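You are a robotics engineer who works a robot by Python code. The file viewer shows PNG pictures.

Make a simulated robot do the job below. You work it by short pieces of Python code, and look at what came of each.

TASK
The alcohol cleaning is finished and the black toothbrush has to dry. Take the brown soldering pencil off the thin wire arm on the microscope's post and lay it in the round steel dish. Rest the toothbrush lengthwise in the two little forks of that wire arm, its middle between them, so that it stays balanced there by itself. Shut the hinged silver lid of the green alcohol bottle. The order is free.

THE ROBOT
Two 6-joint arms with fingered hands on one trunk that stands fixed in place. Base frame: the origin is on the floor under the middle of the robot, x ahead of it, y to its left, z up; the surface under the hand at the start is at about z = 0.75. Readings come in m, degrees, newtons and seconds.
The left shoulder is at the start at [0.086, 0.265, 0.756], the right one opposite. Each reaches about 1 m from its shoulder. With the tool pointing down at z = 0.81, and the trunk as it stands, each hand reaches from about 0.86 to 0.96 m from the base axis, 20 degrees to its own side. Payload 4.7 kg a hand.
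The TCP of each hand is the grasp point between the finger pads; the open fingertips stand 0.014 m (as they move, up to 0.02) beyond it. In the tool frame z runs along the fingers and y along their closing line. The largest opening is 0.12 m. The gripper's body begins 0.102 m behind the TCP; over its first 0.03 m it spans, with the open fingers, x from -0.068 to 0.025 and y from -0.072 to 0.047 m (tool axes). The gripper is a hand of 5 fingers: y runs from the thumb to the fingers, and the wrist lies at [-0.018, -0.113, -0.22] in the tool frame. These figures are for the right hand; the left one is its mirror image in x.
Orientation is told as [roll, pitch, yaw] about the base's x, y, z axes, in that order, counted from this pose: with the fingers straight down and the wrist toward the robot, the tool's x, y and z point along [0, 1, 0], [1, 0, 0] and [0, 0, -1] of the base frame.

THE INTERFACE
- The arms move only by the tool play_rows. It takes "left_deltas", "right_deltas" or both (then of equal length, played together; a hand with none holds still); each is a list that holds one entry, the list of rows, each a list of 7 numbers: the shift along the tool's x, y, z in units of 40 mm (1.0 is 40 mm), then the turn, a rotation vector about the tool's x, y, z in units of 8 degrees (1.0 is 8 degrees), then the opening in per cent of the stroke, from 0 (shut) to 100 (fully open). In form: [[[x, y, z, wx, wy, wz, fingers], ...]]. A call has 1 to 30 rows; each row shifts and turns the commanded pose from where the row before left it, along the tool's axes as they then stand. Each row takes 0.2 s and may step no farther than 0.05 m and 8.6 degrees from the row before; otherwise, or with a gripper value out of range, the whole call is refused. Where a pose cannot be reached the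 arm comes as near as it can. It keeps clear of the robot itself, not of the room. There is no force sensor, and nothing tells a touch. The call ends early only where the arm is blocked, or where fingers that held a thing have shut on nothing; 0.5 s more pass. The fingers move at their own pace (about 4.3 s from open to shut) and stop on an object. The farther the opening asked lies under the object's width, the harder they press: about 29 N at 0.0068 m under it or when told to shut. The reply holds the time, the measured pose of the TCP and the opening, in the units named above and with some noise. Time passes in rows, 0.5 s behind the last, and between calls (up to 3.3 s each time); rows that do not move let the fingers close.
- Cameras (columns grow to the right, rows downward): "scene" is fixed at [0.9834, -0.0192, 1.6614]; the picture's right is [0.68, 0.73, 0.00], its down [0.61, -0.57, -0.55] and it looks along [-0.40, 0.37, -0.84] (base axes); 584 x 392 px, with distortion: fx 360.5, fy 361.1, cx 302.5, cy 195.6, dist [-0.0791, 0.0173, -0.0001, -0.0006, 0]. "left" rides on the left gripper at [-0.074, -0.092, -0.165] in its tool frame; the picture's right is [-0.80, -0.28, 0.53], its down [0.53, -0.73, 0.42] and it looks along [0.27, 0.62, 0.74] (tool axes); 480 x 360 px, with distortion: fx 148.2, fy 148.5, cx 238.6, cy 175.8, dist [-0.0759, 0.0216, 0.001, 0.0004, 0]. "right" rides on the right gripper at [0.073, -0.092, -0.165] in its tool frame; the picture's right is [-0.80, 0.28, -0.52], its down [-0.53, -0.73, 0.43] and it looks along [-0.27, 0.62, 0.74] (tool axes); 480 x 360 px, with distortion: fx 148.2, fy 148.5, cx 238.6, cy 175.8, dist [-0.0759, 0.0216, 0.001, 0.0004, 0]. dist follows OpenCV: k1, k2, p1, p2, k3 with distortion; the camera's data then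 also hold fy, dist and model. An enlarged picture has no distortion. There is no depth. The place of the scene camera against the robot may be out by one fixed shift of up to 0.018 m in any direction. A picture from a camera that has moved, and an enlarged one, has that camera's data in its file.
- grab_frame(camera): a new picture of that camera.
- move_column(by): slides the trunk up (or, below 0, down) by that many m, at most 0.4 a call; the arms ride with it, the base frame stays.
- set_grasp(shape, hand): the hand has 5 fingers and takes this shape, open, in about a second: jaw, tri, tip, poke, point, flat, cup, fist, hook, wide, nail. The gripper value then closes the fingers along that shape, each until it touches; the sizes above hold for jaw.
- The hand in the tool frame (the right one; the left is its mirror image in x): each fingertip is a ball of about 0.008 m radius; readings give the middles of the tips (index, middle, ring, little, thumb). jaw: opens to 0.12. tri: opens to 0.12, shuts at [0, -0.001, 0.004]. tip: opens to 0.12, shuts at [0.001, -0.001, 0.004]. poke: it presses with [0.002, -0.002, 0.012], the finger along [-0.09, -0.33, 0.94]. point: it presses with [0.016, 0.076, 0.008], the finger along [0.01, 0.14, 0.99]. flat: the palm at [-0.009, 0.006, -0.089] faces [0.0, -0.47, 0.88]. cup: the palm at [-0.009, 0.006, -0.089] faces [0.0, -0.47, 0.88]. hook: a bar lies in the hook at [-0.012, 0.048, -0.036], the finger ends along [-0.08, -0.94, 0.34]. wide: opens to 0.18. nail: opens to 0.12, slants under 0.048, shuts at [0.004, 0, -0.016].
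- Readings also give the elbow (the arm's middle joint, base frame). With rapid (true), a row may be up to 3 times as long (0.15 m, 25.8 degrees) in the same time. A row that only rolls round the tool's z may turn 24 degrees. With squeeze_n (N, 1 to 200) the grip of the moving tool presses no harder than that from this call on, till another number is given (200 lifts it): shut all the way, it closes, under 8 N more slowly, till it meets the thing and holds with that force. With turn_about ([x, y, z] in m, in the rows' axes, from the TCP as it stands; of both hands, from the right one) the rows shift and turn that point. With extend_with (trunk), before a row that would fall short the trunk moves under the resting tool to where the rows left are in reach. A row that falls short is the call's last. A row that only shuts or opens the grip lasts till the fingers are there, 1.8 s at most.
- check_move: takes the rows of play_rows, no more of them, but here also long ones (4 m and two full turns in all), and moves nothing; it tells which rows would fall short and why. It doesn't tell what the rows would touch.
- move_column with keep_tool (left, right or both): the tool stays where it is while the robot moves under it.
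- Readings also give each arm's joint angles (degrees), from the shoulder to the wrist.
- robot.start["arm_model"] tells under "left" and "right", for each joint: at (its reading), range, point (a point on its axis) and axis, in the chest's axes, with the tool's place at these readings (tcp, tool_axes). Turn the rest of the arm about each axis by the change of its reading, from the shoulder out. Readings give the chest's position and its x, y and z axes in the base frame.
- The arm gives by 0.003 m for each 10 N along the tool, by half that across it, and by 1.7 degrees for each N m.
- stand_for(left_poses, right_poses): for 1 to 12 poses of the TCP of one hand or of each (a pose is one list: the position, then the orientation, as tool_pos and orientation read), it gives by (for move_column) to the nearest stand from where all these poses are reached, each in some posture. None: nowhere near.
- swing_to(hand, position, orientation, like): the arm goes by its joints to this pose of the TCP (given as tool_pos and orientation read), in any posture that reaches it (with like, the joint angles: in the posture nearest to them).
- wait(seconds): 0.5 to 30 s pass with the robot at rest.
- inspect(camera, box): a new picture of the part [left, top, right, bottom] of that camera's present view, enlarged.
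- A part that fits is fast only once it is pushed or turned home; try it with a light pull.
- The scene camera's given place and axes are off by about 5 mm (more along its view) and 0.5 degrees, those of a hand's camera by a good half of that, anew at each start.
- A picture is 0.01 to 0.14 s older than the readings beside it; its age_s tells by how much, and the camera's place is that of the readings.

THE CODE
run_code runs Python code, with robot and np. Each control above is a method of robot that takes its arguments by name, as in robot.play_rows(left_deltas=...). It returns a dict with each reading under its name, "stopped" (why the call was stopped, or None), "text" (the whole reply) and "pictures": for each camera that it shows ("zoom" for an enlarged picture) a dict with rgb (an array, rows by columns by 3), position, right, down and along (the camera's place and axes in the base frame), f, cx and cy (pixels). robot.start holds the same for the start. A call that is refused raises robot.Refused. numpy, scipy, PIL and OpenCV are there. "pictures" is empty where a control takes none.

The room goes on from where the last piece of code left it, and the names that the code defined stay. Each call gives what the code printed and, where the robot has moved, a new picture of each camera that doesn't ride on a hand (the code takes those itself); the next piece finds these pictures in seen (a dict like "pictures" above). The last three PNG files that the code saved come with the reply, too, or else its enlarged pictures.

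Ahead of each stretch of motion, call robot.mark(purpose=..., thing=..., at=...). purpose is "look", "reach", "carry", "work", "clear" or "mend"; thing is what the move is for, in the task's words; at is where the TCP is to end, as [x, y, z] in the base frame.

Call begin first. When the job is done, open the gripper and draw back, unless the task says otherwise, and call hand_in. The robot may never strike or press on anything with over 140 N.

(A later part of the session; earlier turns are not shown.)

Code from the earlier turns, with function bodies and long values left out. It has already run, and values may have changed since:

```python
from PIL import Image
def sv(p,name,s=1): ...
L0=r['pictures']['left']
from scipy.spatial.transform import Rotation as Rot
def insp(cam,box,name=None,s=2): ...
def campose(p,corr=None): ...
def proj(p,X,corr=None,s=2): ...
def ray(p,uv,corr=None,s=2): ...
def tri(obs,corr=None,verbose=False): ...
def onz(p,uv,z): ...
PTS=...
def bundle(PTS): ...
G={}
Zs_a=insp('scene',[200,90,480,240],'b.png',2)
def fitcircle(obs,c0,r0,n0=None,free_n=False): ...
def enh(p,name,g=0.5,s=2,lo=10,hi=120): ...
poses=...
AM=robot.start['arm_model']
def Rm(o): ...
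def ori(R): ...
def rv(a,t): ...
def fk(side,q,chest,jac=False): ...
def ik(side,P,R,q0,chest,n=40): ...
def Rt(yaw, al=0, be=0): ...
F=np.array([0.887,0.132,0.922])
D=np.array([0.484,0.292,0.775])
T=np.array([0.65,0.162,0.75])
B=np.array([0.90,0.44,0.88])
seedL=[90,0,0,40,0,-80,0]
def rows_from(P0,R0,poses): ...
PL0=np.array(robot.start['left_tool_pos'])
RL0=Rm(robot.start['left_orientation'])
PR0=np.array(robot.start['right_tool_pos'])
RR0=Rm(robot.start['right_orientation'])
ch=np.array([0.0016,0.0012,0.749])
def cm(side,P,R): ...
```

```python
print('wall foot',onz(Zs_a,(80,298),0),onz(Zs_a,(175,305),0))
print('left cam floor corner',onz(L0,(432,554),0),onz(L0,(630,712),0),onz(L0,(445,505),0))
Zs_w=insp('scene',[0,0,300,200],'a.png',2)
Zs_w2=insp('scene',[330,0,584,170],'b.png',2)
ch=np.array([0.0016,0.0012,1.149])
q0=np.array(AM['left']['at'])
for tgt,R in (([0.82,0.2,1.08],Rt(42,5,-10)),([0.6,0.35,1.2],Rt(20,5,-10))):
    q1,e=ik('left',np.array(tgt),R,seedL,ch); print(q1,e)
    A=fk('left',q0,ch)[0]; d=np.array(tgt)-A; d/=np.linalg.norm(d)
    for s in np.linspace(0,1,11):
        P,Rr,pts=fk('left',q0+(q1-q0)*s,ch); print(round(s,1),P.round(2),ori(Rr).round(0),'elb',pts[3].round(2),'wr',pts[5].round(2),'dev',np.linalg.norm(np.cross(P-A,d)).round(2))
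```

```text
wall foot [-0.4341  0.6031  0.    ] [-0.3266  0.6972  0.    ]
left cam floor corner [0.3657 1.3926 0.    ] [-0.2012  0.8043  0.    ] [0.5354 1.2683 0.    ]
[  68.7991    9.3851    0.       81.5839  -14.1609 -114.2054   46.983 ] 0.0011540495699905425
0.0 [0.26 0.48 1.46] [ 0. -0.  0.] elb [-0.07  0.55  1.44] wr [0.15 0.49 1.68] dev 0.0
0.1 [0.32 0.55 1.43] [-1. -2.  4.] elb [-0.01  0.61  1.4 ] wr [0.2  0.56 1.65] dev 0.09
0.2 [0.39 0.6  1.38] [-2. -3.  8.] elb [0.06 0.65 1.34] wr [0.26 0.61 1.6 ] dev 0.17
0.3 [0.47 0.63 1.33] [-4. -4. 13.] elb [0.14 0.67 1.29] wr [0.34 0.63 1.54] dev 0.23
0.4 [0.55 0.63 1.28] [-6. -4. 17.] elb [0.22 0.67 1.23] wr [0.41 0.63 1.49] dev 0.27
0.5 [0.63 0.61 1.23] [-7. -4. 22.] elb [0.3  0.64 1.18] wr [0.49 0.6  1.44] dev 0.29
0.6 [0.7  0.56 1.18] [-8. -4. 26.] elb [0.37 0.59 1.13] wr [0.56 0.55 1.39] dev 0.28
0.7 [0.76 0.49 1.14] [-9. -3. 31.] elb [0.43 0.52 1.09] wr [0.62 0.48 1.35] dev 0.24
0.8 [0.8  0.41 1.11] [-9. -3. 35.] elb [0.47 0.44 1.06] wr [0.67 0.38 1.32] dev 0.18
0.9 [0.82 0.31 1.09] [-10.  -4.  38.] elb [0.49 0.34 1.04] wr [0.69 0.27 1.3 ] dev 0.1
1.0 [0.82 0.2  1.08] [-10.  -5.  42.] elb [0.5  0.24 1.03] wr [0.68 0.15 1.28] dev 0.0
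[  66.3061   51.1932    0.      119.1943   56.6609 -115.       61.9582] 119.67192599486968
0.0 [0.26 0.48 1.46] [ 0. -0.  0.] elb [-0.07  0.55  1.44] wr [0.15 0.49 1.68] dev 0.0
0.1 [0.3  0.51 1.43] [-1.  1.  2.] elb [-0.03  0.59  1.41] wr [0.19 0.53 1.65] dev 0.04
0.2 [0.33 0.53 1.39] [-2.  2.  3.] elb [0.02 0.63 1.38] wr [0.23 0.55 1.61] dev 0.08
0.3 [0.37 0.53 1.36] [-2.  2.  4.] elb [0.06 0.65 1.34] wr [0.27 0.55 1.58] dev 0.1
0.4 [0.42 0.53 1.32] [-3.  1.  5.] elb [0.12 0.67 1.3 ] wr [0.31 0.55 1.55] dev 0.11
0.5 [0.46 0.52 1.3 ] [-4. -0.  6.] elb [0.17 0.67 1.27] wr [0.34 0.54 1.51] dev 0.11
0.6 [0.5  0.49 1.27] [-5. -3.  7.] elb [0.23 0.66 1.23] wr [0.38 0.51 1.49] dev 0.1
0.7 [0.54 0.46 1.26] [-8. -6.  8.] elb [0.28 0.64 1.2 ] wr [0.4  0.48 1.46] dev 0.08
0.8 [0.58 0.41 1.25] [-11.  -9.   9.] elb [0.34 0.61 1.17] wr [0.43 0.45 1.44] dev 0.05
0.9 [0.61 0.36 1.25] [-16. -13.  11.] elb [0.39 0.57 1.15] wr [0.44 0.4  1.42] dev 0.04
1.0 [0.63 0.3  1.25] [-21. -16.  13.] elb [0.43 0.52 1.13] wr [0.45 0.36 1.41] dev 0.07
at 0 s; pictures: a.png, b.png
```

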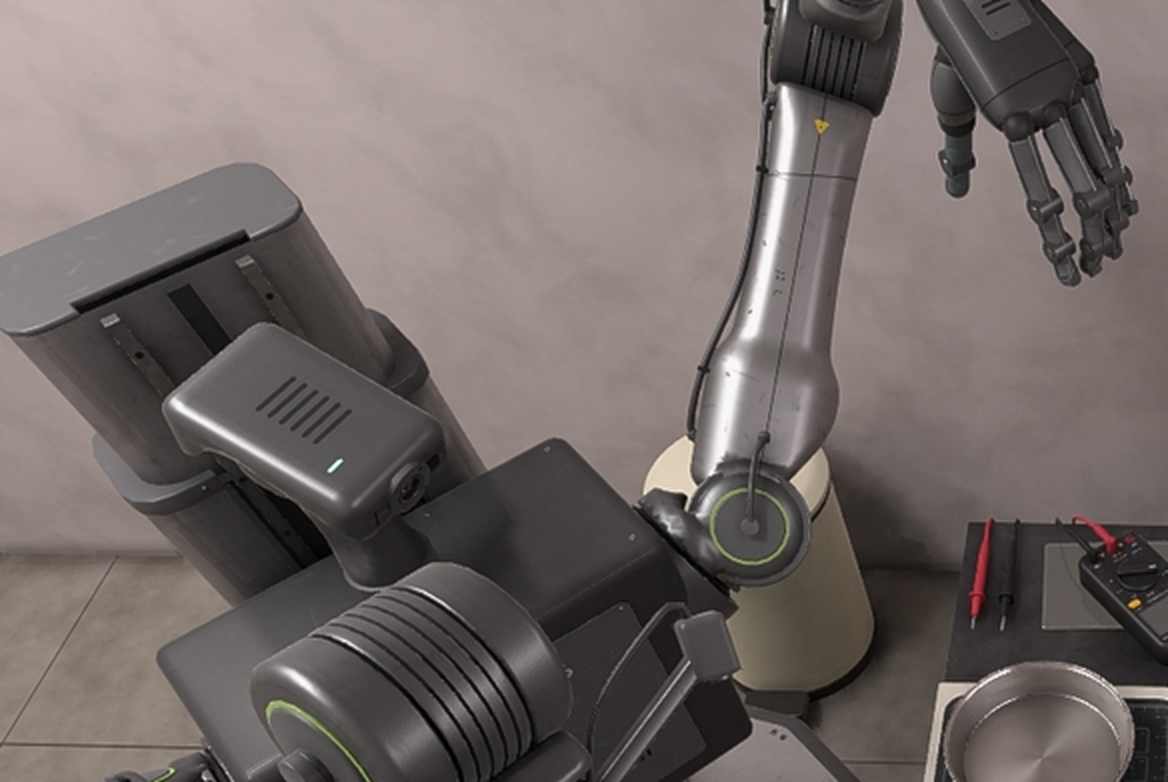

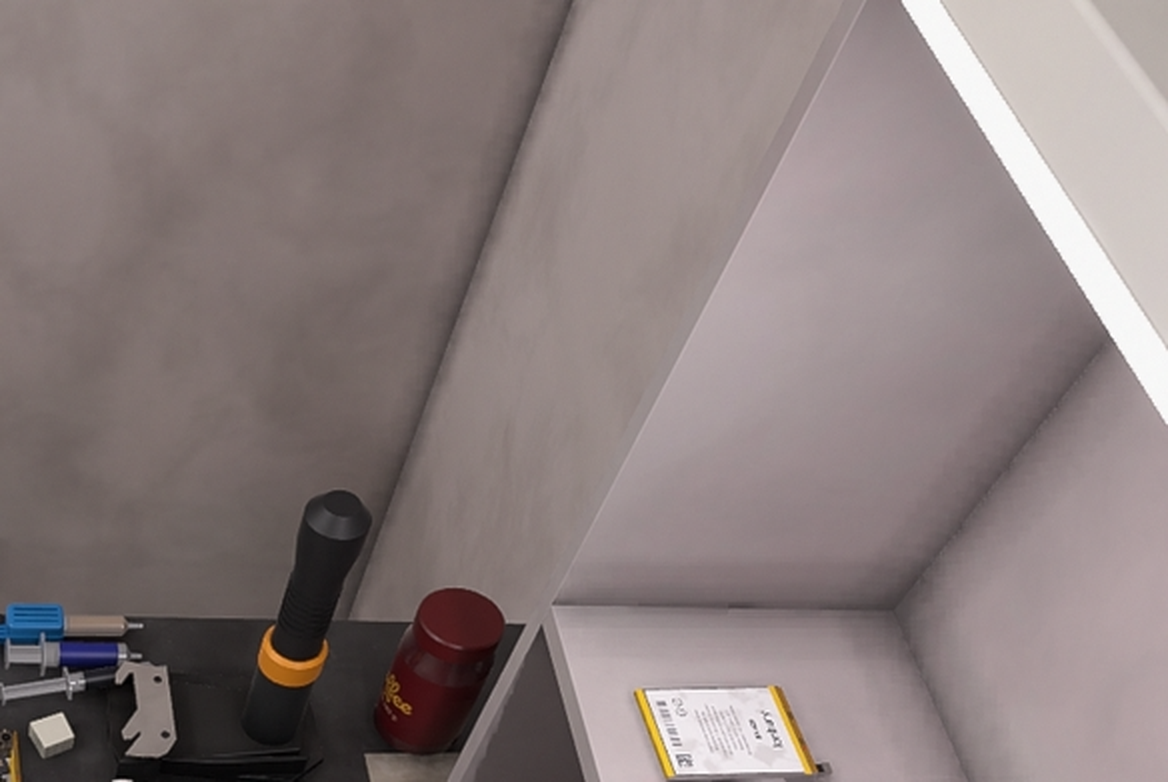

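```python
ax=(G['ptip']-G['pend']); ax[2]=0; ax/=np.linalg.norm(ax); nx=np.array([ax[1],-ax[0],0]); YAWF=np.degrees(np.arctan2(nx[1],nx[0])); print(ax,YAWF)
PG=G['ptip']-ax*0.051; PG[2]=0.9188
robot.mark(purpose='reach',thing='brown soldering pencil',at=[float(x) for x in PG+[0,0,0.005]])
r=robot.move_column(by=0.4); print(r['text'])
r=robot.set_grasp(shape='tip',hand='left'); print(r['left_fingertips'],r['left_gripper_width'])
ch=np.array(r['chest position'])
tgt=np.array([0.80,0.23,1.05]); R=Rt(40,8,-10)
q1,e=ik('left',tgt,R,seedL,ch); print(q1,e)
try:
    r=robot.swing_to(hand='left',position=[float(x) for x in tgt],orientation=[float(x) for x in ori(R)],like=[float(x) for x in q1]); print(r['text'])
except robot.Refused as ex: print('refused',ex)
LAST=r
```

```text
[-0.6643  0.7475  0.    ] 41.6255623449991
time_s: 5.3
left_tool_pos: [0.2684, 0.4792, 1.4602]
left_orientation: [-0.1, 0.1, 0.0]
left_gripper_width: 0.1195
left_shape: jaw
left_fingertips: [[-0.0067, 0.0677, 0.0044], [0.0139, 0.0675, 0.0046], [0.0331, 0.0681, -0.0004], [0.0512, 0.067, -0.0214], [-0.0004, -0.0694, 0.0034]]
left_joint angles: [46.3, 141.3, 0.0, 91.3, 138.0, -96.8, 13.3]
left_elbow: [-0.067, 0.5453, 1.4427]
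right_tool_pos: [0.7089, -0.0134, 1.4614]
right_orientation: [-0.2, 0.1, 0.0]
right_gripper_width: 0.1197
right_shape: jaw
right_fingertips: [[0.0071, 0.0674, 0.0033], [-0.0125, 0.0682, 0.0053], [-0.033, 0.069, 0.0002], [-0.0516, 0.0669, -0.0221], [0.0007, -0.0688, 0.0037]]
right_joint angles: [124.0, 12.1, 0.0, 30.5, 14.5, -114.2, 21.8]
right_elbow: [0.4253, -0.1424, 1.4233]
trunk travel left (down, up): [-0.626, 0.314]
chest position: [0.0031, 0.0024, 1.149]
chest axes: [[1.0, 0.0, -0.0026], [0.0, 1.0, -0.002], [0.0026, 0.002, 1.0]]
[[0.0004, 0.0631, 0.0047], [0.0107, -0.0054, -0.0512], [0.0296, -0.0085, -0.0597], [0.044, -0.0101, -0.0672], [0.0004, -0.0688, 0.0019]] 0.1157
[  61.7185   10.2869    0.       91.4378  -14.7682 -113.6808   43.0573] 0.018187961065480988
refused it found no way there; nothing moved
at 6 s; pictures: scene
```

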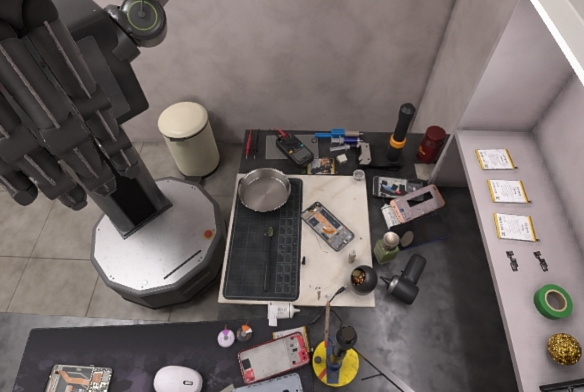

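```python
q0=np.array(LAST['left_joint angles'])
def swingdev(q1,show=False):
    A=fk('left',q0,ch)[0]; Bp=fk('left',q1,ch)[0]; d=(Bp-A)/np.linalg.norm(Bp-A); dev=0;L=0;Pp=A
    for s in np.linspace(0,1,11):
        P,Rr,pts=fk('left',q0+(q1-q0)*s,ch); dev=max(dev,np.linalg.norm(np.cross(P-A,d))); L+=np.linalg.norm(P-Pp);Pp=P
        if show: print(round(s,1),P.round(2),ori(Rr).round(0),'elb',pts[3].round(2),'wr',pts[5].round(2))
    return dev,L
for tgt,yaw,al,be in (([0.72,0.33,1.10],30,15,-10),([0.70,0.38,1.12],30,15,-10),([0.72,0.40,1.12],30,10,-10),([0.68,0.42,1.15],28,15,-10),([0.74,0.30,1.07],34,15,-12),([0.66,0.45,1.17],25,12,-10),([0.70,0.33,1.06],30,15,-10)):
    q1,e=ik('left',np.array(tgt),Rt(yaw,al,be),seedL,ch); dv,L=swingdev(q1); print(tgt,q1.round(0),round(e,1),round(dv,3),round(L+np.linalg.norm(PG-tgt),3))
L1=robot.grab_frame(camera='left')['pictures']['left']; sv(L1,'a.png',2)
R1=robot.grab_frame(camera='right')['pictures']['right']; sv(R1,'b.png',2)
```

```text
[0.72, 0.33, 1.1] [  56.   29.    0.  113.    8. -115.   40.] 35.3 0.196 1.078
[0.7, 0.38, 1.12] [  55.   39.    0.  115.   20. -115.   46.] 31.8 0.167 1.06
[0.72, 0.4, 1.12] [  56.   41.    0.  107.   24. -115.   45.] 15.3 0.161 1.066
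[0.68, 0.42, 1.15] [  55.   49.    0.  115.   33. -115.   50.] 10.5 0.139 1.043
[0.74, 0.3, 1.07] [  54.   21.    0.  111.   -3. -115.   40.] 12.6 0.218 1.094
[0.66, 0.45, 1.17] [  55.   58.    0.  112.   46. -113.   51.] 0.0 0.116 1.029
[0.7, 0.33, 1.06] [  50.   27.    0.  119.    6. -115.   41.] 32.8 0.194 1.073
at 6 s; pictures: a.png, b.png
```

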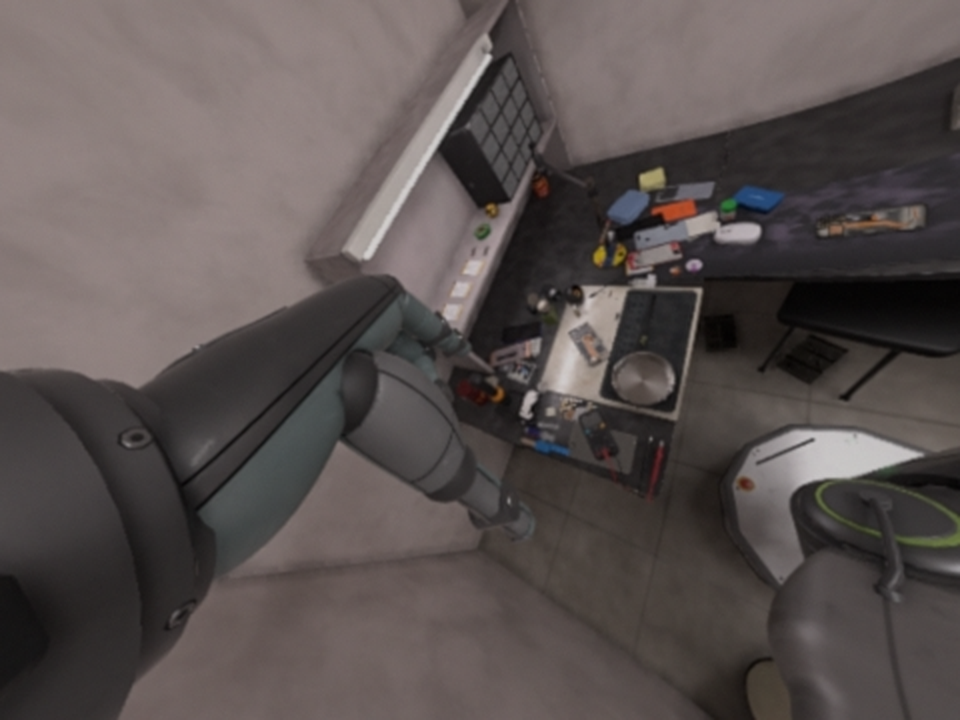

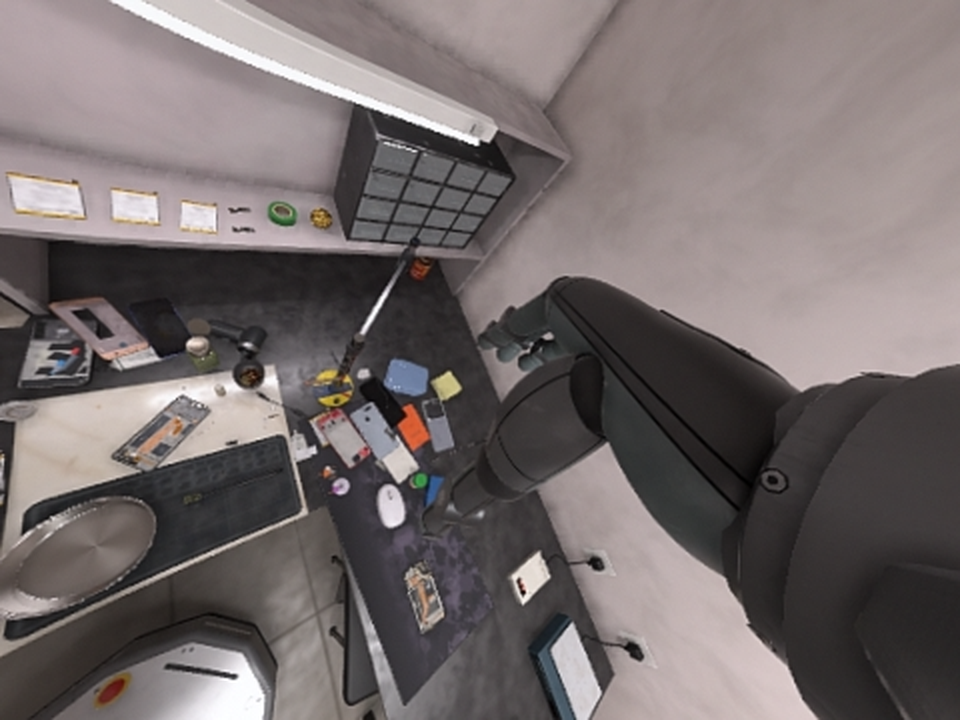

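```python
from scipy.interpolate import PchipInterpolator
from scipy.spatial.transform import Slerp
def show(r):
    print('t',r['time_s'],'stopped',r['stopped'],'pos',r['left_tool_pos'],'ori',r['left_orientation'],'w',r['left_gripper_width'],'\n tips',r['left_fingertips'],'\n q',r['left_joint angles'],'chest',r['chest position'])
    print(' cmd',CUR['P'],ori(CUR['R']),CUR['g'])
def plan(wps,g=None,vmax=0.035,wmax=6.0,nmin=2,gfrac=None):
    # smooth path through waypoints (P,R), eased at both ends
    Ps=np.array([CUR['P']]+[w[0] for w in wps],float); Rs=Rot.from_matrix(np.array([CUR['R']]+[w[1] for w in wps]))
    seg=np.maximum(np.linalg.norm(np.diff(Ps,axis=0),axis=1)/vmax,np.degrees((Rs[:-1].inv()*Rs[1:]).magnitude())/wmax)+1e-6
    u=np.r_[0,np.cumsum(seg)]; n=max(nmin,int(np.ceil(u[-1]*1.4)))
    t=(np.arange(n)+.5)/n; v=np.minimum(1,np.minimum(t,1-t)/0.28); s=np.cumsum(v)/v.sum()*u[-1]; s[-1]=u[-1]
    fp=PchipInterpolator(u,Ps); fr=Slerp(u,Rs); g1=CUR['g'] if g is None else g
    return [(fp(x),fr(min(x,u[-1])).as_matrix(),float(CUR['g']+(g1-CUR['g'])*min(1,(i+1)/(n*(gfrac or 0.9))))) for i,x in enumerate(s)]
def check(poses):
    t=robot.check_move(left_deltas=[rows_from(CUR['P'],CUR['R'],poses)])['text']; return ('short' not in t.split('\n')[0]),t
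def play(poses,**kw):
    global LAST
    ok,t=check(poses)
    if not ok: print('NOT PLAYED',t); raise RuntimeError('short')
    r=robot.play_rows(left_deltas=[rows_from(CUR['P'],CUR['R'],poses)],**kw); LAST=r
    CUR.update(P=np.array(poses[-1][0]),R=poses[-1][1],g=poses[-1][2]); show(r); return r
tgt=np.array([0.72,0.40,1.09]); R=Rt(30,13,-13)
q1,e=ik('left',tgt,R,seedL,ch); print(q1,e,swingdev(q1))
r=robot.swing_to(hand='left',position=[float(x) for x in tgt],orientation=[float(x) for x in ori(R)],like=[float(x) for x in q1]); LAST=r
CUR={'P':tgt,'R':R,'g':100.}; show(r)
RF=Rt(YAWF,0,0)
pre=PG+ax*0.025+[0,0,0.05]
poses=plan([(np.array([0.80,0.26,1.02]),Rt(37,7,-7)),(pre,RF)],g=28,nmin=16,gfrac=0.97)
print(check(poses)[1])
r=play(poses)
L2=robot.grab_frame(camera='left')['pictures']['left']; L2['cam']='left'; sv(L2,'a.png',2)
Zl2=insp('left',[200,120,320,240],'b.png'); Zs2=insp('scene',[270,250,400,380],'c.png')
```

```text
[  50.5587   41.6642    0.      110.7796   24.5532 -111.2107   48.4896] 0.021107346542166058 (np.float64(0.1554444818190715), np.float64(0.6958259344123691))
Traceback (most recent call last):
  File "code18", line 25, in <module>
    r=robot.swing_to(hand='left',position=[float(x) for x in tgt],orientation=[float(x) for x in ori(R)],like=[float(x) for x in q1]); LAST=r
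Refused: it found no way there; nothing moved
at 6 s; pictures: scene
```

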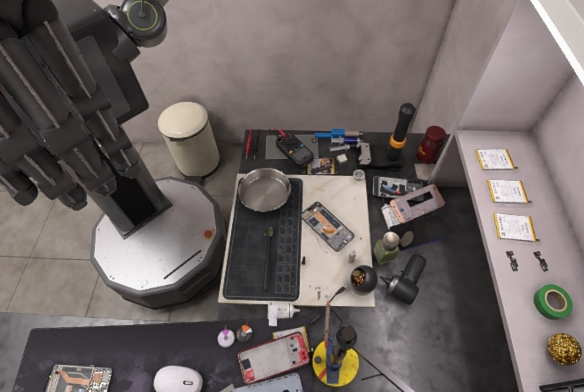

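```python
for s in np.linspace(0,1,11):
    q=q0+(q1-q0)*s; P,Rr,J=fk('left',q,ch,True); print(round(s,1),q.round(0),P.round(3),ori(Rr).round(0),round(np.linalg.det(J[:,[0,1,3,4,5,6]]),4))
CUR={'P':np.array(LAST['left_tool_pos']),'R':Rm(LAST['left_orientation']),'g':100.}
off=CUR['P']-fk('left',q0,ch)[0]; print(off)
poses=[(fk('left',q0+(q1-q0)*s,ch)[0]+off,fk('left',q0+(q1-q0)*s,ch)[1],100.) for s in np.linspace(0,1,25)[1:]]
print(check(poses)[1])
print(check([(tgt,R,100.)])[1])
print(check([(PG,Rt(YAWF),100.)])[1])
```

```text
0.0 [ 46. 141.   0.  91. 138. -97.  13.] [0.265 0.476 1.464] [ 0. -0.  0.] -0.0318
0.1 [ 47. 131.   0.  93. 127. -98.  17.] [0.31  0.525 1.422] [1. 1. 3.] -0.0218
0.2 [  47.  121.    0.   95.  115. -100.   20.] [0.36  0.562 1.377] [1. 2. 5.] -0.0115
0.3 [  48.  111.    0.   97.  104. -101.   24.] [0.413 0.584 1.331] [2. 2. 8.] -0.0013
0.4 [  48.  102.    0.   99.   93. -103.   27.] [0.467 0.593 1.285] [ 3.  1. 10.] 0.0084
0.5 [  48.   92.    0.  101.   81. -104.   31.] [0.521 0.589 1.241] [ 2. -1. 13.] 0.0174
0.6 [  49.   82.    0.  103.   70. -105.   34.] [0.573 0.571 1.2  ] [ 2. -3. 15.] 0.0252
0.7 [  49.   72.    0.  105.   59. -107.   38.] [0.62  0.541 1.164] [-0. -6. 18.] 0.0318
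0.8 [  50.   62.    0.  107.   47. -108.   41.] [0.662 0.502 1.133] [-3. -9. 21.] 0.0368
0.9 [  50.   52.    0.  109.   36. -110.   45.] [0.695 0.454 1.108] [ -8. -11.  25.] 0.0403
1.0 [  51.   42.    0.  111.   25. -111.   48.] [0.72 0.4  1.09] [-13. -13.  30.] 0.0422
[ 0.0036  0.0031 -0.0032]
every row is in reach
left fingertips at the last pose, as now bent (base frame): [[0.778, 0.433, 1.099], [0.699, 0.414, 1.134], [0.684, 0.429, 1.138], [0.675, 0.441, 1.141], [0.666, 0.369, 1.071]]
left hand would fall short: row 1 (row 1: joint 2 at its end (1 is at the shoulder); short by 0.222 m and 12.0 degrees; another posture of the arm reaches the last pose; with extend_with the robot looks for a place from which the rows are in reach)
left fingertips at the last pose, as now bent (base frame): [[0.774, 0.429, 1.102], [0.695, 0.411, 1.137], [0.68, 0.426, 1.141], [0.671, 0.438, 1.144], [0.662, 0.365, 1.074]]
left hand would fall short: row 1 (row 1: joint 2 at its end (1 is at the shoulder); short by 0.708 m and 33.0 degrees; another posture of the arm reaches the last pose; with extend_with the robot looks for a place from which the rows are in reach)
left fingertips at the last pose, as now bent (base frame): [[0.935, 0.171, 0.916], [0.877, 0.134, 0.972], [0.862, 0.145, 0.982], [0.851, 0.155, 0.988], [0.837, 0.083, 0.918]]
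at 6 s; pictures: scene
```

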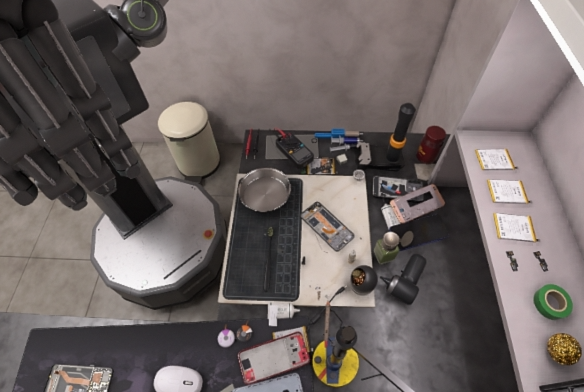

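```python
RF=Rt(YAWF,0,0)
pre=PG+ax*0.025+[0,0,0.05]
wps=[(fk('left',q0+(q1-q0)*s,ch)[0]+off,fk('left',q0+(q1-q0)*s,ch)[1]) for s in np.linspace(0,1,25)[1:]]+[(np.array([0.795,0.26,1.03]),Rt(37,9,-9)),(pre,RF)]
for vm in (0.0482,0.0488,0.0495):
    poses=plan(wps,g=28,vmax=vm,gfrac=0.85)
    ok,t=check(poses[:30]); rows=np.array(rows_from(CUR['P'],CUR['R'],poses)); print(len(poses),ok,np.linalg.norm(rows[:,:3],axis=1).max()*0.04,t)
    if ok and len(poses)<=30: break
assert ok and len(poses)<=30
r=play(poses)
L2=robot.grab_frame(camera='left')['pictures']['left']; L2['cam']='left'; sv(L2,'a.png',2)
Zl2=insp('left',[200,120,320,240],'b.png'); Zs2=insp('scene',[270,250,400,380],'c.png')
```

```text
30 False 0.047157095979309616 left hand would fall short: row 15, 16, 17, 18, 19, 20, 21, 22, 23, 24, 25, 26, 27, 28, 29 (row 15: joint 2 at its end (1 is at the shoulder); short by 0.008 m and 0.0 degrees; another posture of the arm reaches the last pose; with extend_with the robot looks for a place from which the rows are in reach)
left fingertips at the last pose, as now bent (base frame): [[0.918, 0.19, 0.965], [0.86, 0.153, 1.021], [0.845, 0.164, 1.031], [0.835, 0.174, 1.037], [0.82, 0.102, 0.968]]
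30 False 0.04715709660337452 left hand would fall short: row 15, 16, 17, 18, 19, 20, 21, 22, 23, 24, 25, 26, 27, 28, 29 (row 15: joint 2 at its end (1 is at the shoulder); short by 0.008 m and 0.0 degrees; another posture of the arm reaches the last pose; with extend_with the robot looks for a place from which the rows are in reach)
left fingertips at the last pose, as now bent (base frame): [[0.918, 0.19, 0.965], [0.86, 0.153, 1.021], [0.845, 0.164, 1.031], [0.835, 0.174, 1.037], [0.82, 0.102, 0.968]]
29 False 0.04879240459629619 left hand would fall short: row 15, 16, 17, 18, 19, 20, 21, 22, 23, 24, 25, 26, 27, 28 (row 15: joint 2 at its end (1 is at the shoulder); short by 0.033 m and 2.0 degrees; another posture of the arm reaches the last pose; with extend_with the robot looks for a place from which the rows are in reach)
left fingertips at the last pose, as now bent (base frame): [[0.918, 0.19, 0.966], [0.86, 0.153, 1.022], [0.845, 0.164, 1.032], [0.835, 0.174, 1.038], [0.82, 0.102, 0.968]]
Traceback (most recent call last):
  File "code20", line 9, in <module>
    assert ok and len(poses)<=30
           ^^^^^^^^^^^^^^^^^^^^^
AssertionError
at 6 s; pictures: scene
```

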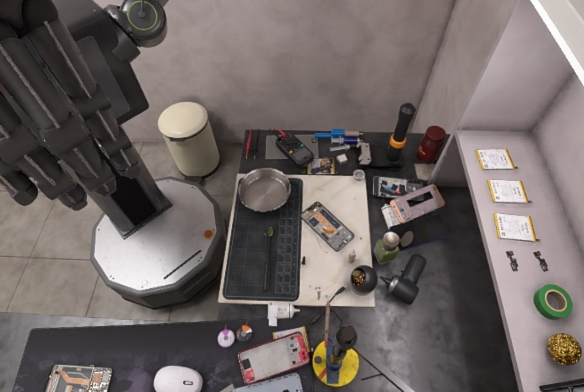

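```python
done=False
for s in (0.9,0.8,0.7,0.6,0.5):
    q=q0+(q1-q0)*s; P,Rr,_=fk('left',q,ch); P=P+off
    try:
        r=robot.swing_to(hand='left',position=[float(x) for x in P],orientation=[float(x) for x in ori(Rr)],like=[float(x) for x in q]); LAST=r
        CUR={'P':P,'R':Rm(ori(Rr)),'g':100.}; print(s); show(r); done=True; sdone=s; break
    except robot.Refused as ex: print(s,'refused',ex)
```

```text
0.9
t 12.8 stopped None pos [0.6988, 0.4576, 1.1042] ori [-7.7, -11.2, 25.5] w 0.1127 
 tips [[0.0004, 0.0631, 0.0047], [0.0107, -0.0047, -0.0563], [0.0301, -0.0093, -0.0652], [0.0425, -0.0099, -0.0733], [0.0004, -0.0688, 0.0019]] 
 q [50.2, 52.1, 0.0, 108.9, 36.1, -109.4, 45.2] chest [0.0057, 0.002, 1.1496]
 cmd [0.6988 0.4568 1.1051] [ -7.6589 -11.2873  25.235 ] 100.0
at 13 s; pictures: scene
```

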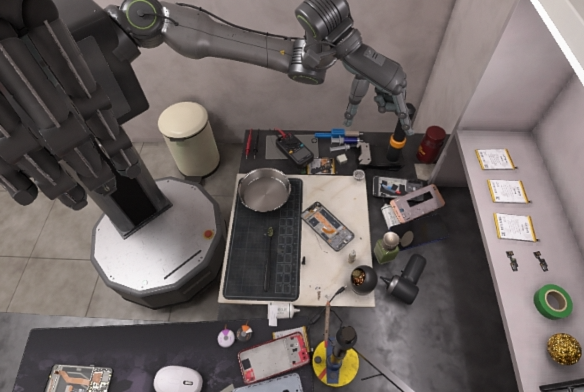

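```python
def zoomat(cam,X,half,name=None):
    p=robot.grab_frame(camera=cam)['pictures'][cam]; p['cam']=cam
    u=proj(p,X,s=1); H,W=p['rgb'].shape[:2]; hw=half*W/H
    x0=int(np.clip(u[0]-hw,0,W-2*hw)); y0=int(np.clip(u[1]-half,0,H-2*half))
    return insp(cam,[x0,y0,int(x0+2*hw),int(y0+2*half)],name)
Zl_b2=zoomat('left',np.array([0.855,0.415,0.835]),22)
Zl_f2=zoomat('left',PG,20)
poses=plan([(np.array([0.795,0.27,1.03]),Rt(36,9,-9)),(pre,RF)],g=28,nmin=18,gfrac=0.9)
r=play(poses)
L2=robot.grab_frame(camera='left')['pictures']['left']; L2['cam']='left'; sv(L2,'a.png',2)
Zl2=zoomat('left',PG+[0,0,0.02],50,'b.png'); Zs2=zoomat('scene',PG,45,'c.png')
```

```text
t 20.4 stopped None pos [0.8721, 0.1492, 0.9683] ori [0.0, 0.1, 41.7] w 0.0332 
 tips [[0.0007, 0.0253, 0.0047], [0.0102, -0.004, -0.0558], [0.0302, -0.0087, -0.0657], [0.0442, -0.0109, -0.0735], [-0.0002, -0.0253, 0.0024]] 
 q [72.6, 2.8, 0.0, 54.5, -18.7, -101.5, 50.7] chest [0.0066, 0.0016, 1.1502]
 cmd [0.8719 0.1484 0.9688] [ 0.      0.     41.6256] 28.0
at 20 s; pictures: scene, a.png, b.png, c.png
```

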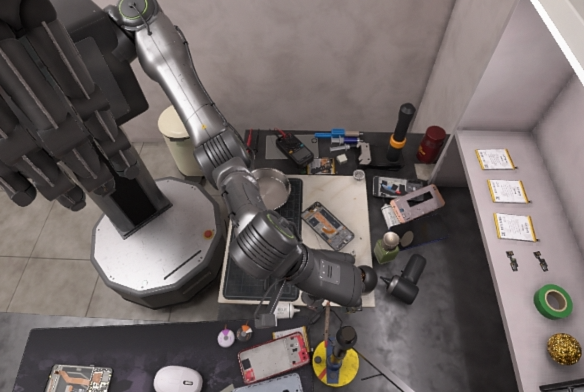

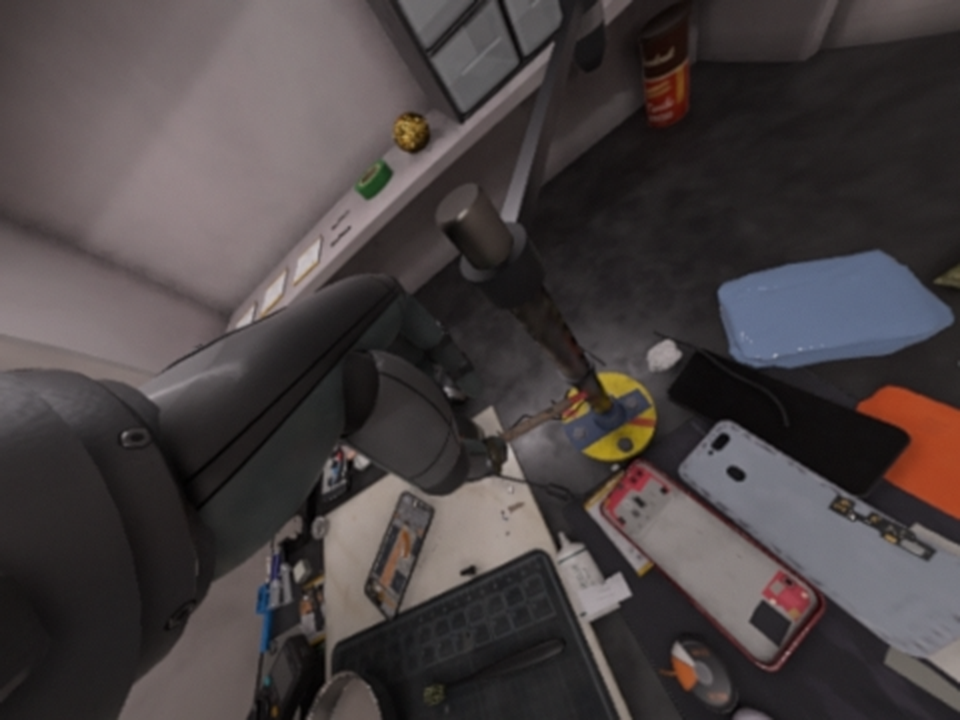

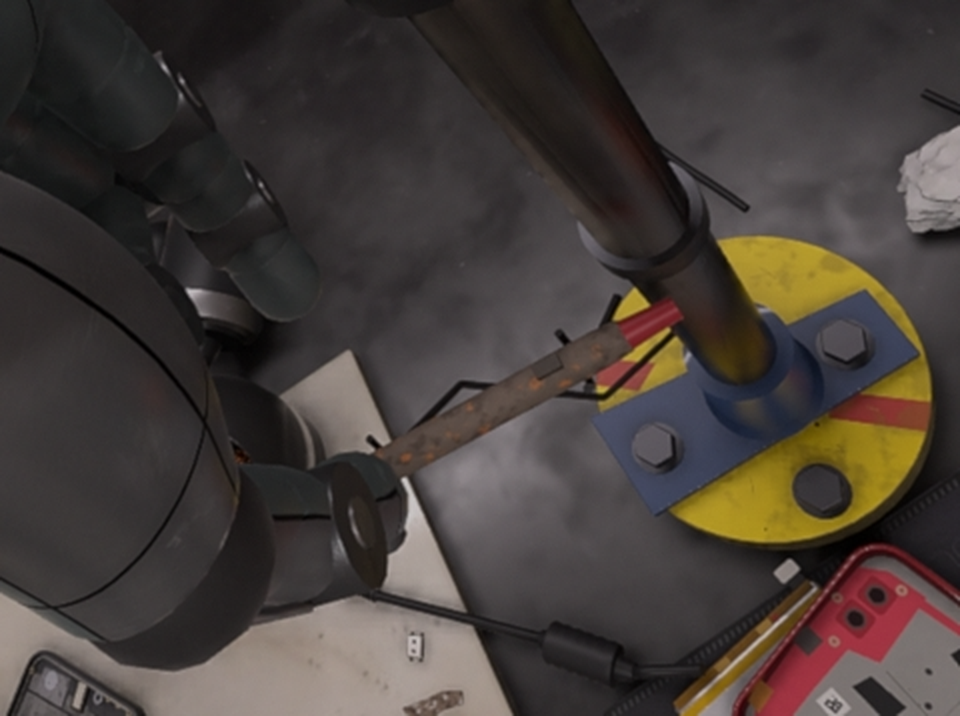

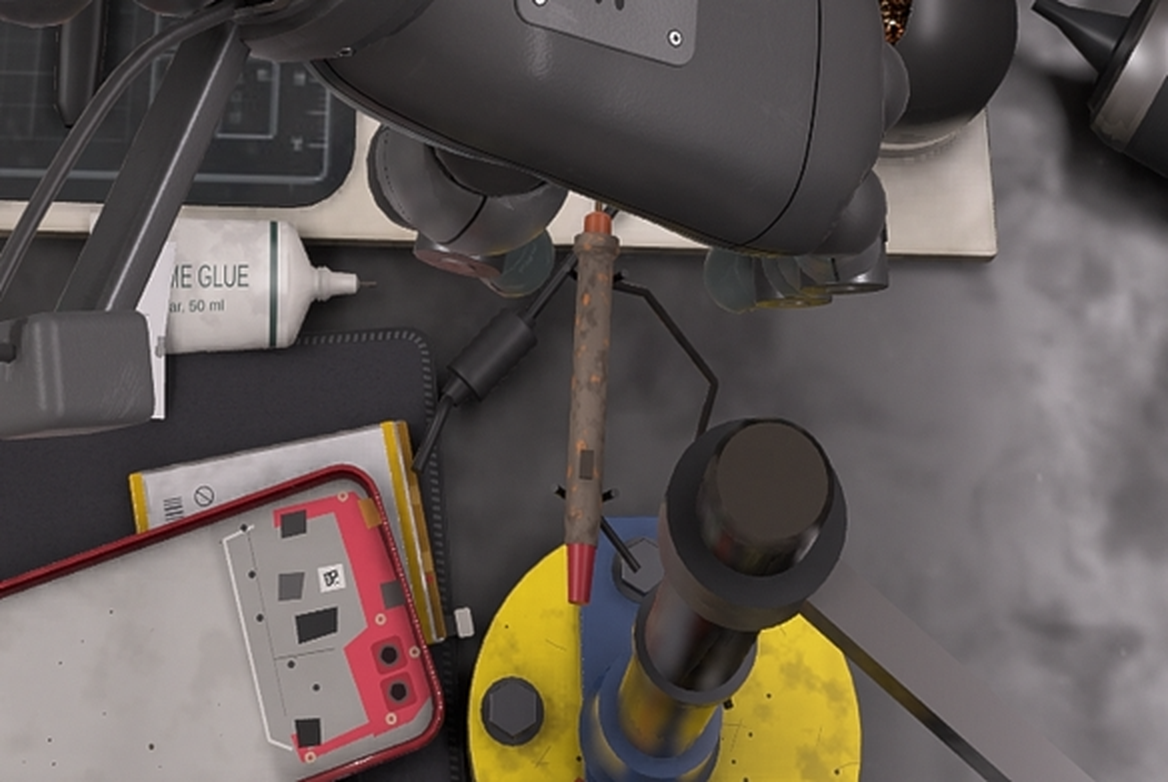

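```python
from PIL import ImageDraw
def tipsw(r=None):
    r=r or LAST; return np.array(r['left_tool_pos'])+np.array(r['left_fingertips'])@Rm(r['left_orientation']).T
def overlay(p,name,pts=(),balls=(),lines=(),gain=1.0):
    a=np.clip(np.asarray(p['rgb']).astype(float)*gain,0,255).astype(np.uint8)
    im=Image.fromarray(a); im=im.resize((im.width*2,im.height*2),Image.LANCZOS); d=ImageDraw.Draw(im); o,Mx=campose(p)
    for X in pts:
        u=proj(p,X); d.line([u[0]-5,u[1],u[0]+5,u[1]],fill=(0,255,0)); d.line([u[0],u[1]-5,u[0],u[1]+5],fill=(0,255,0))
    for X in balls:
        v=(X-o)/np.linalg.norm(X-o); a=np.cross(v,[.3,.5,1]); a/=np.linalg.norm(a); b=np.cross(v,a); t=np.linspace(0,2*np.pi,40)
        d.line([tuple(u) for u in proj(p,X+0.008*(np.outer(np.cos(t),a)+np.outer(np.sin(t),b)))],fill=(0,255,255))
    for Ln in lines: d.line([tuple(u) for u in proj(p,np.array(Ln))],fill=(255,0,255))
    im.save(name)
tw=tipsw()[[0,4]]; R2=LAST
pts=[G[k] for k in ('f1_far','f1_near','f2_far','f2_near','ptip','pend','button')]+[tri(PTS[k]) for k in ('bolt1','bolt2','bolt3')]
overlay(Zl2,'a.png',pts,tw,gain=1.6); overlay(Zs2,'b.png',pts,tw,gain=1.4); overlay(Zl_f2,'c.png',pts,gain=1.6)
```

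```text
at 20 s; pictures: a.png, b.png, c.png
```

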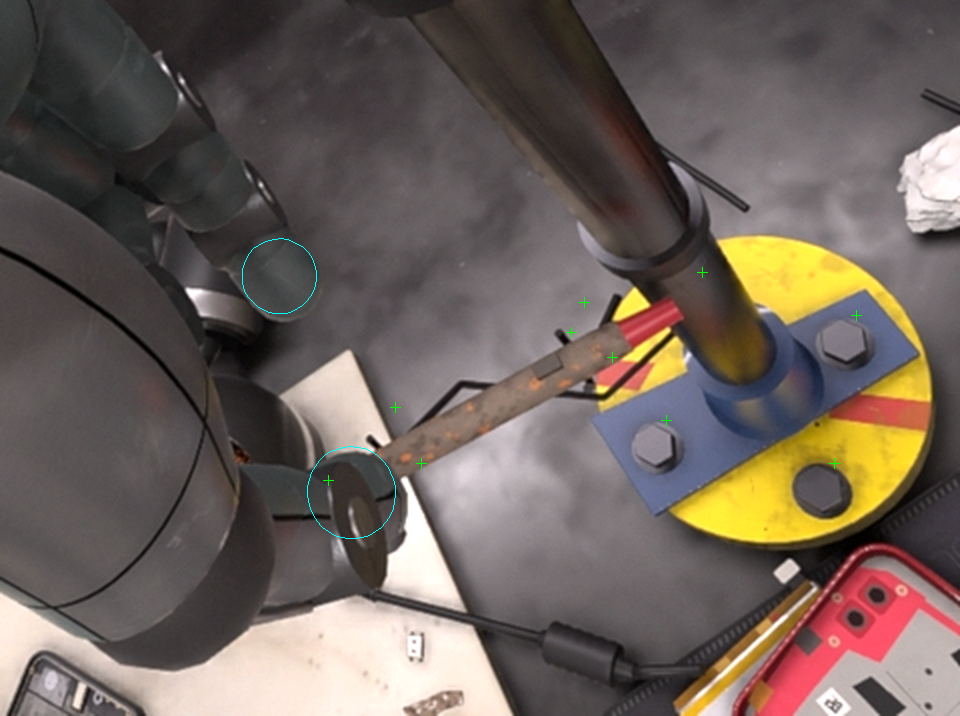

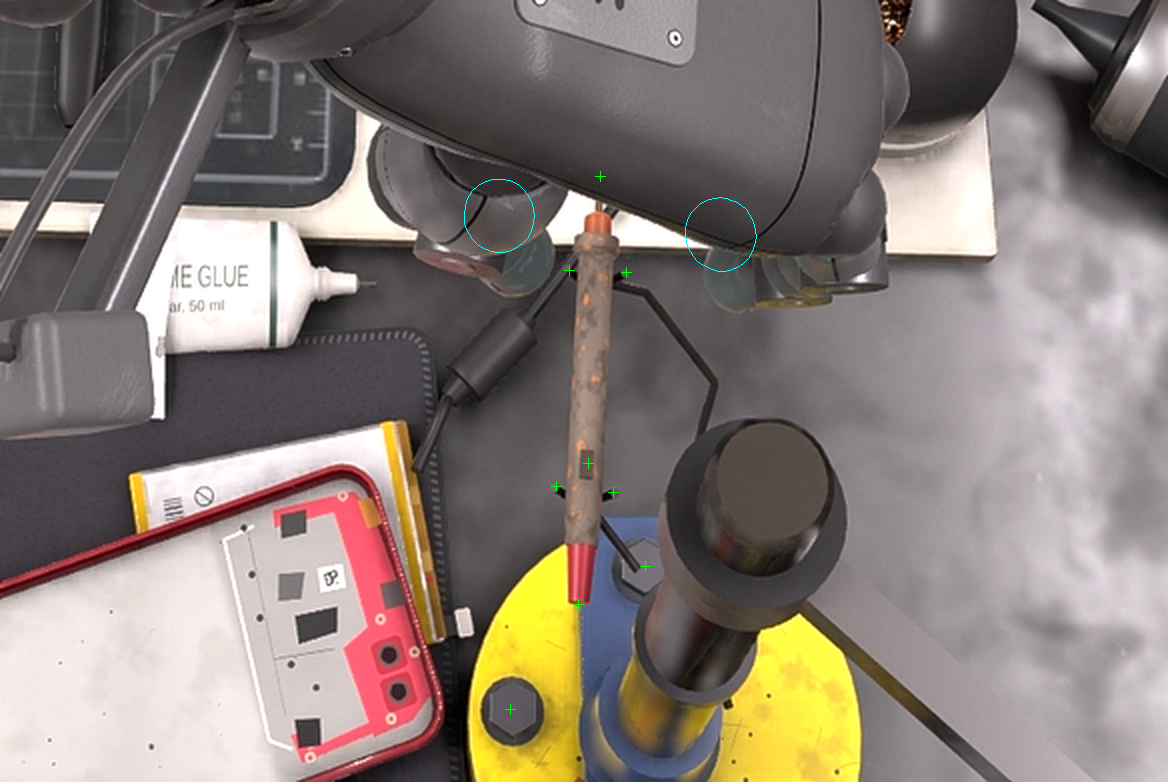

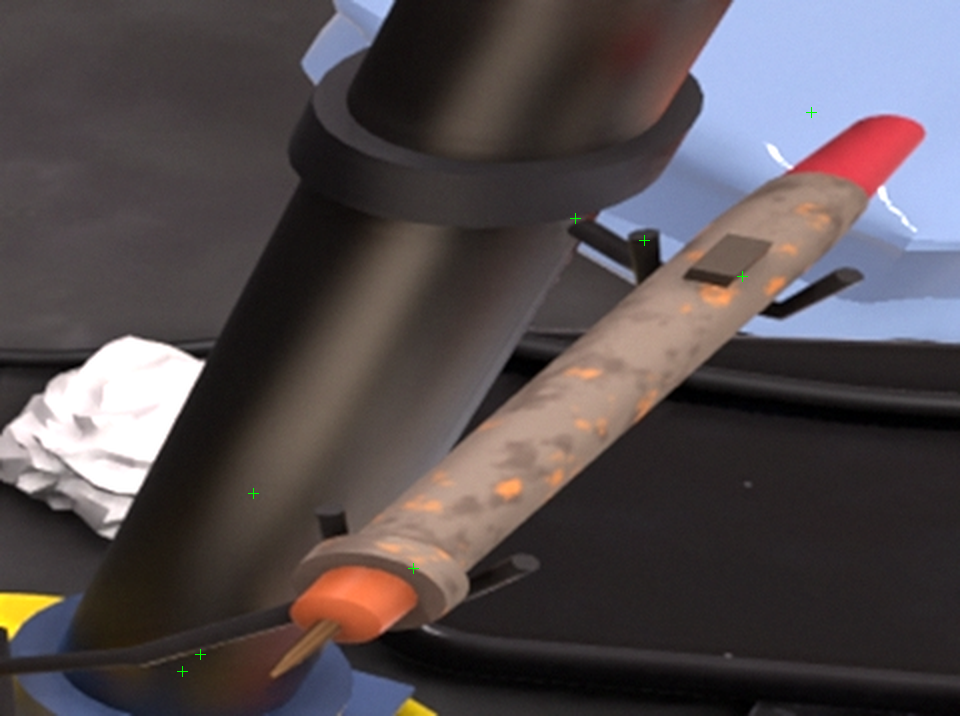

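```python
sv(Zl_b2,'a.png',2)
Zl_t3=zoomat('left',np.array([0.66,0.19,0.752]),62); enh(Zl_t3,'b.png',0.8,hi=130)
Zl_f3=zoomat('left',PG+[0.01,-0.01,0],25); enh(Zl_f3,'c.png',0.8,hi=160)
```

```text
at 20 s; pictures: a.png, b.png, c.png
```

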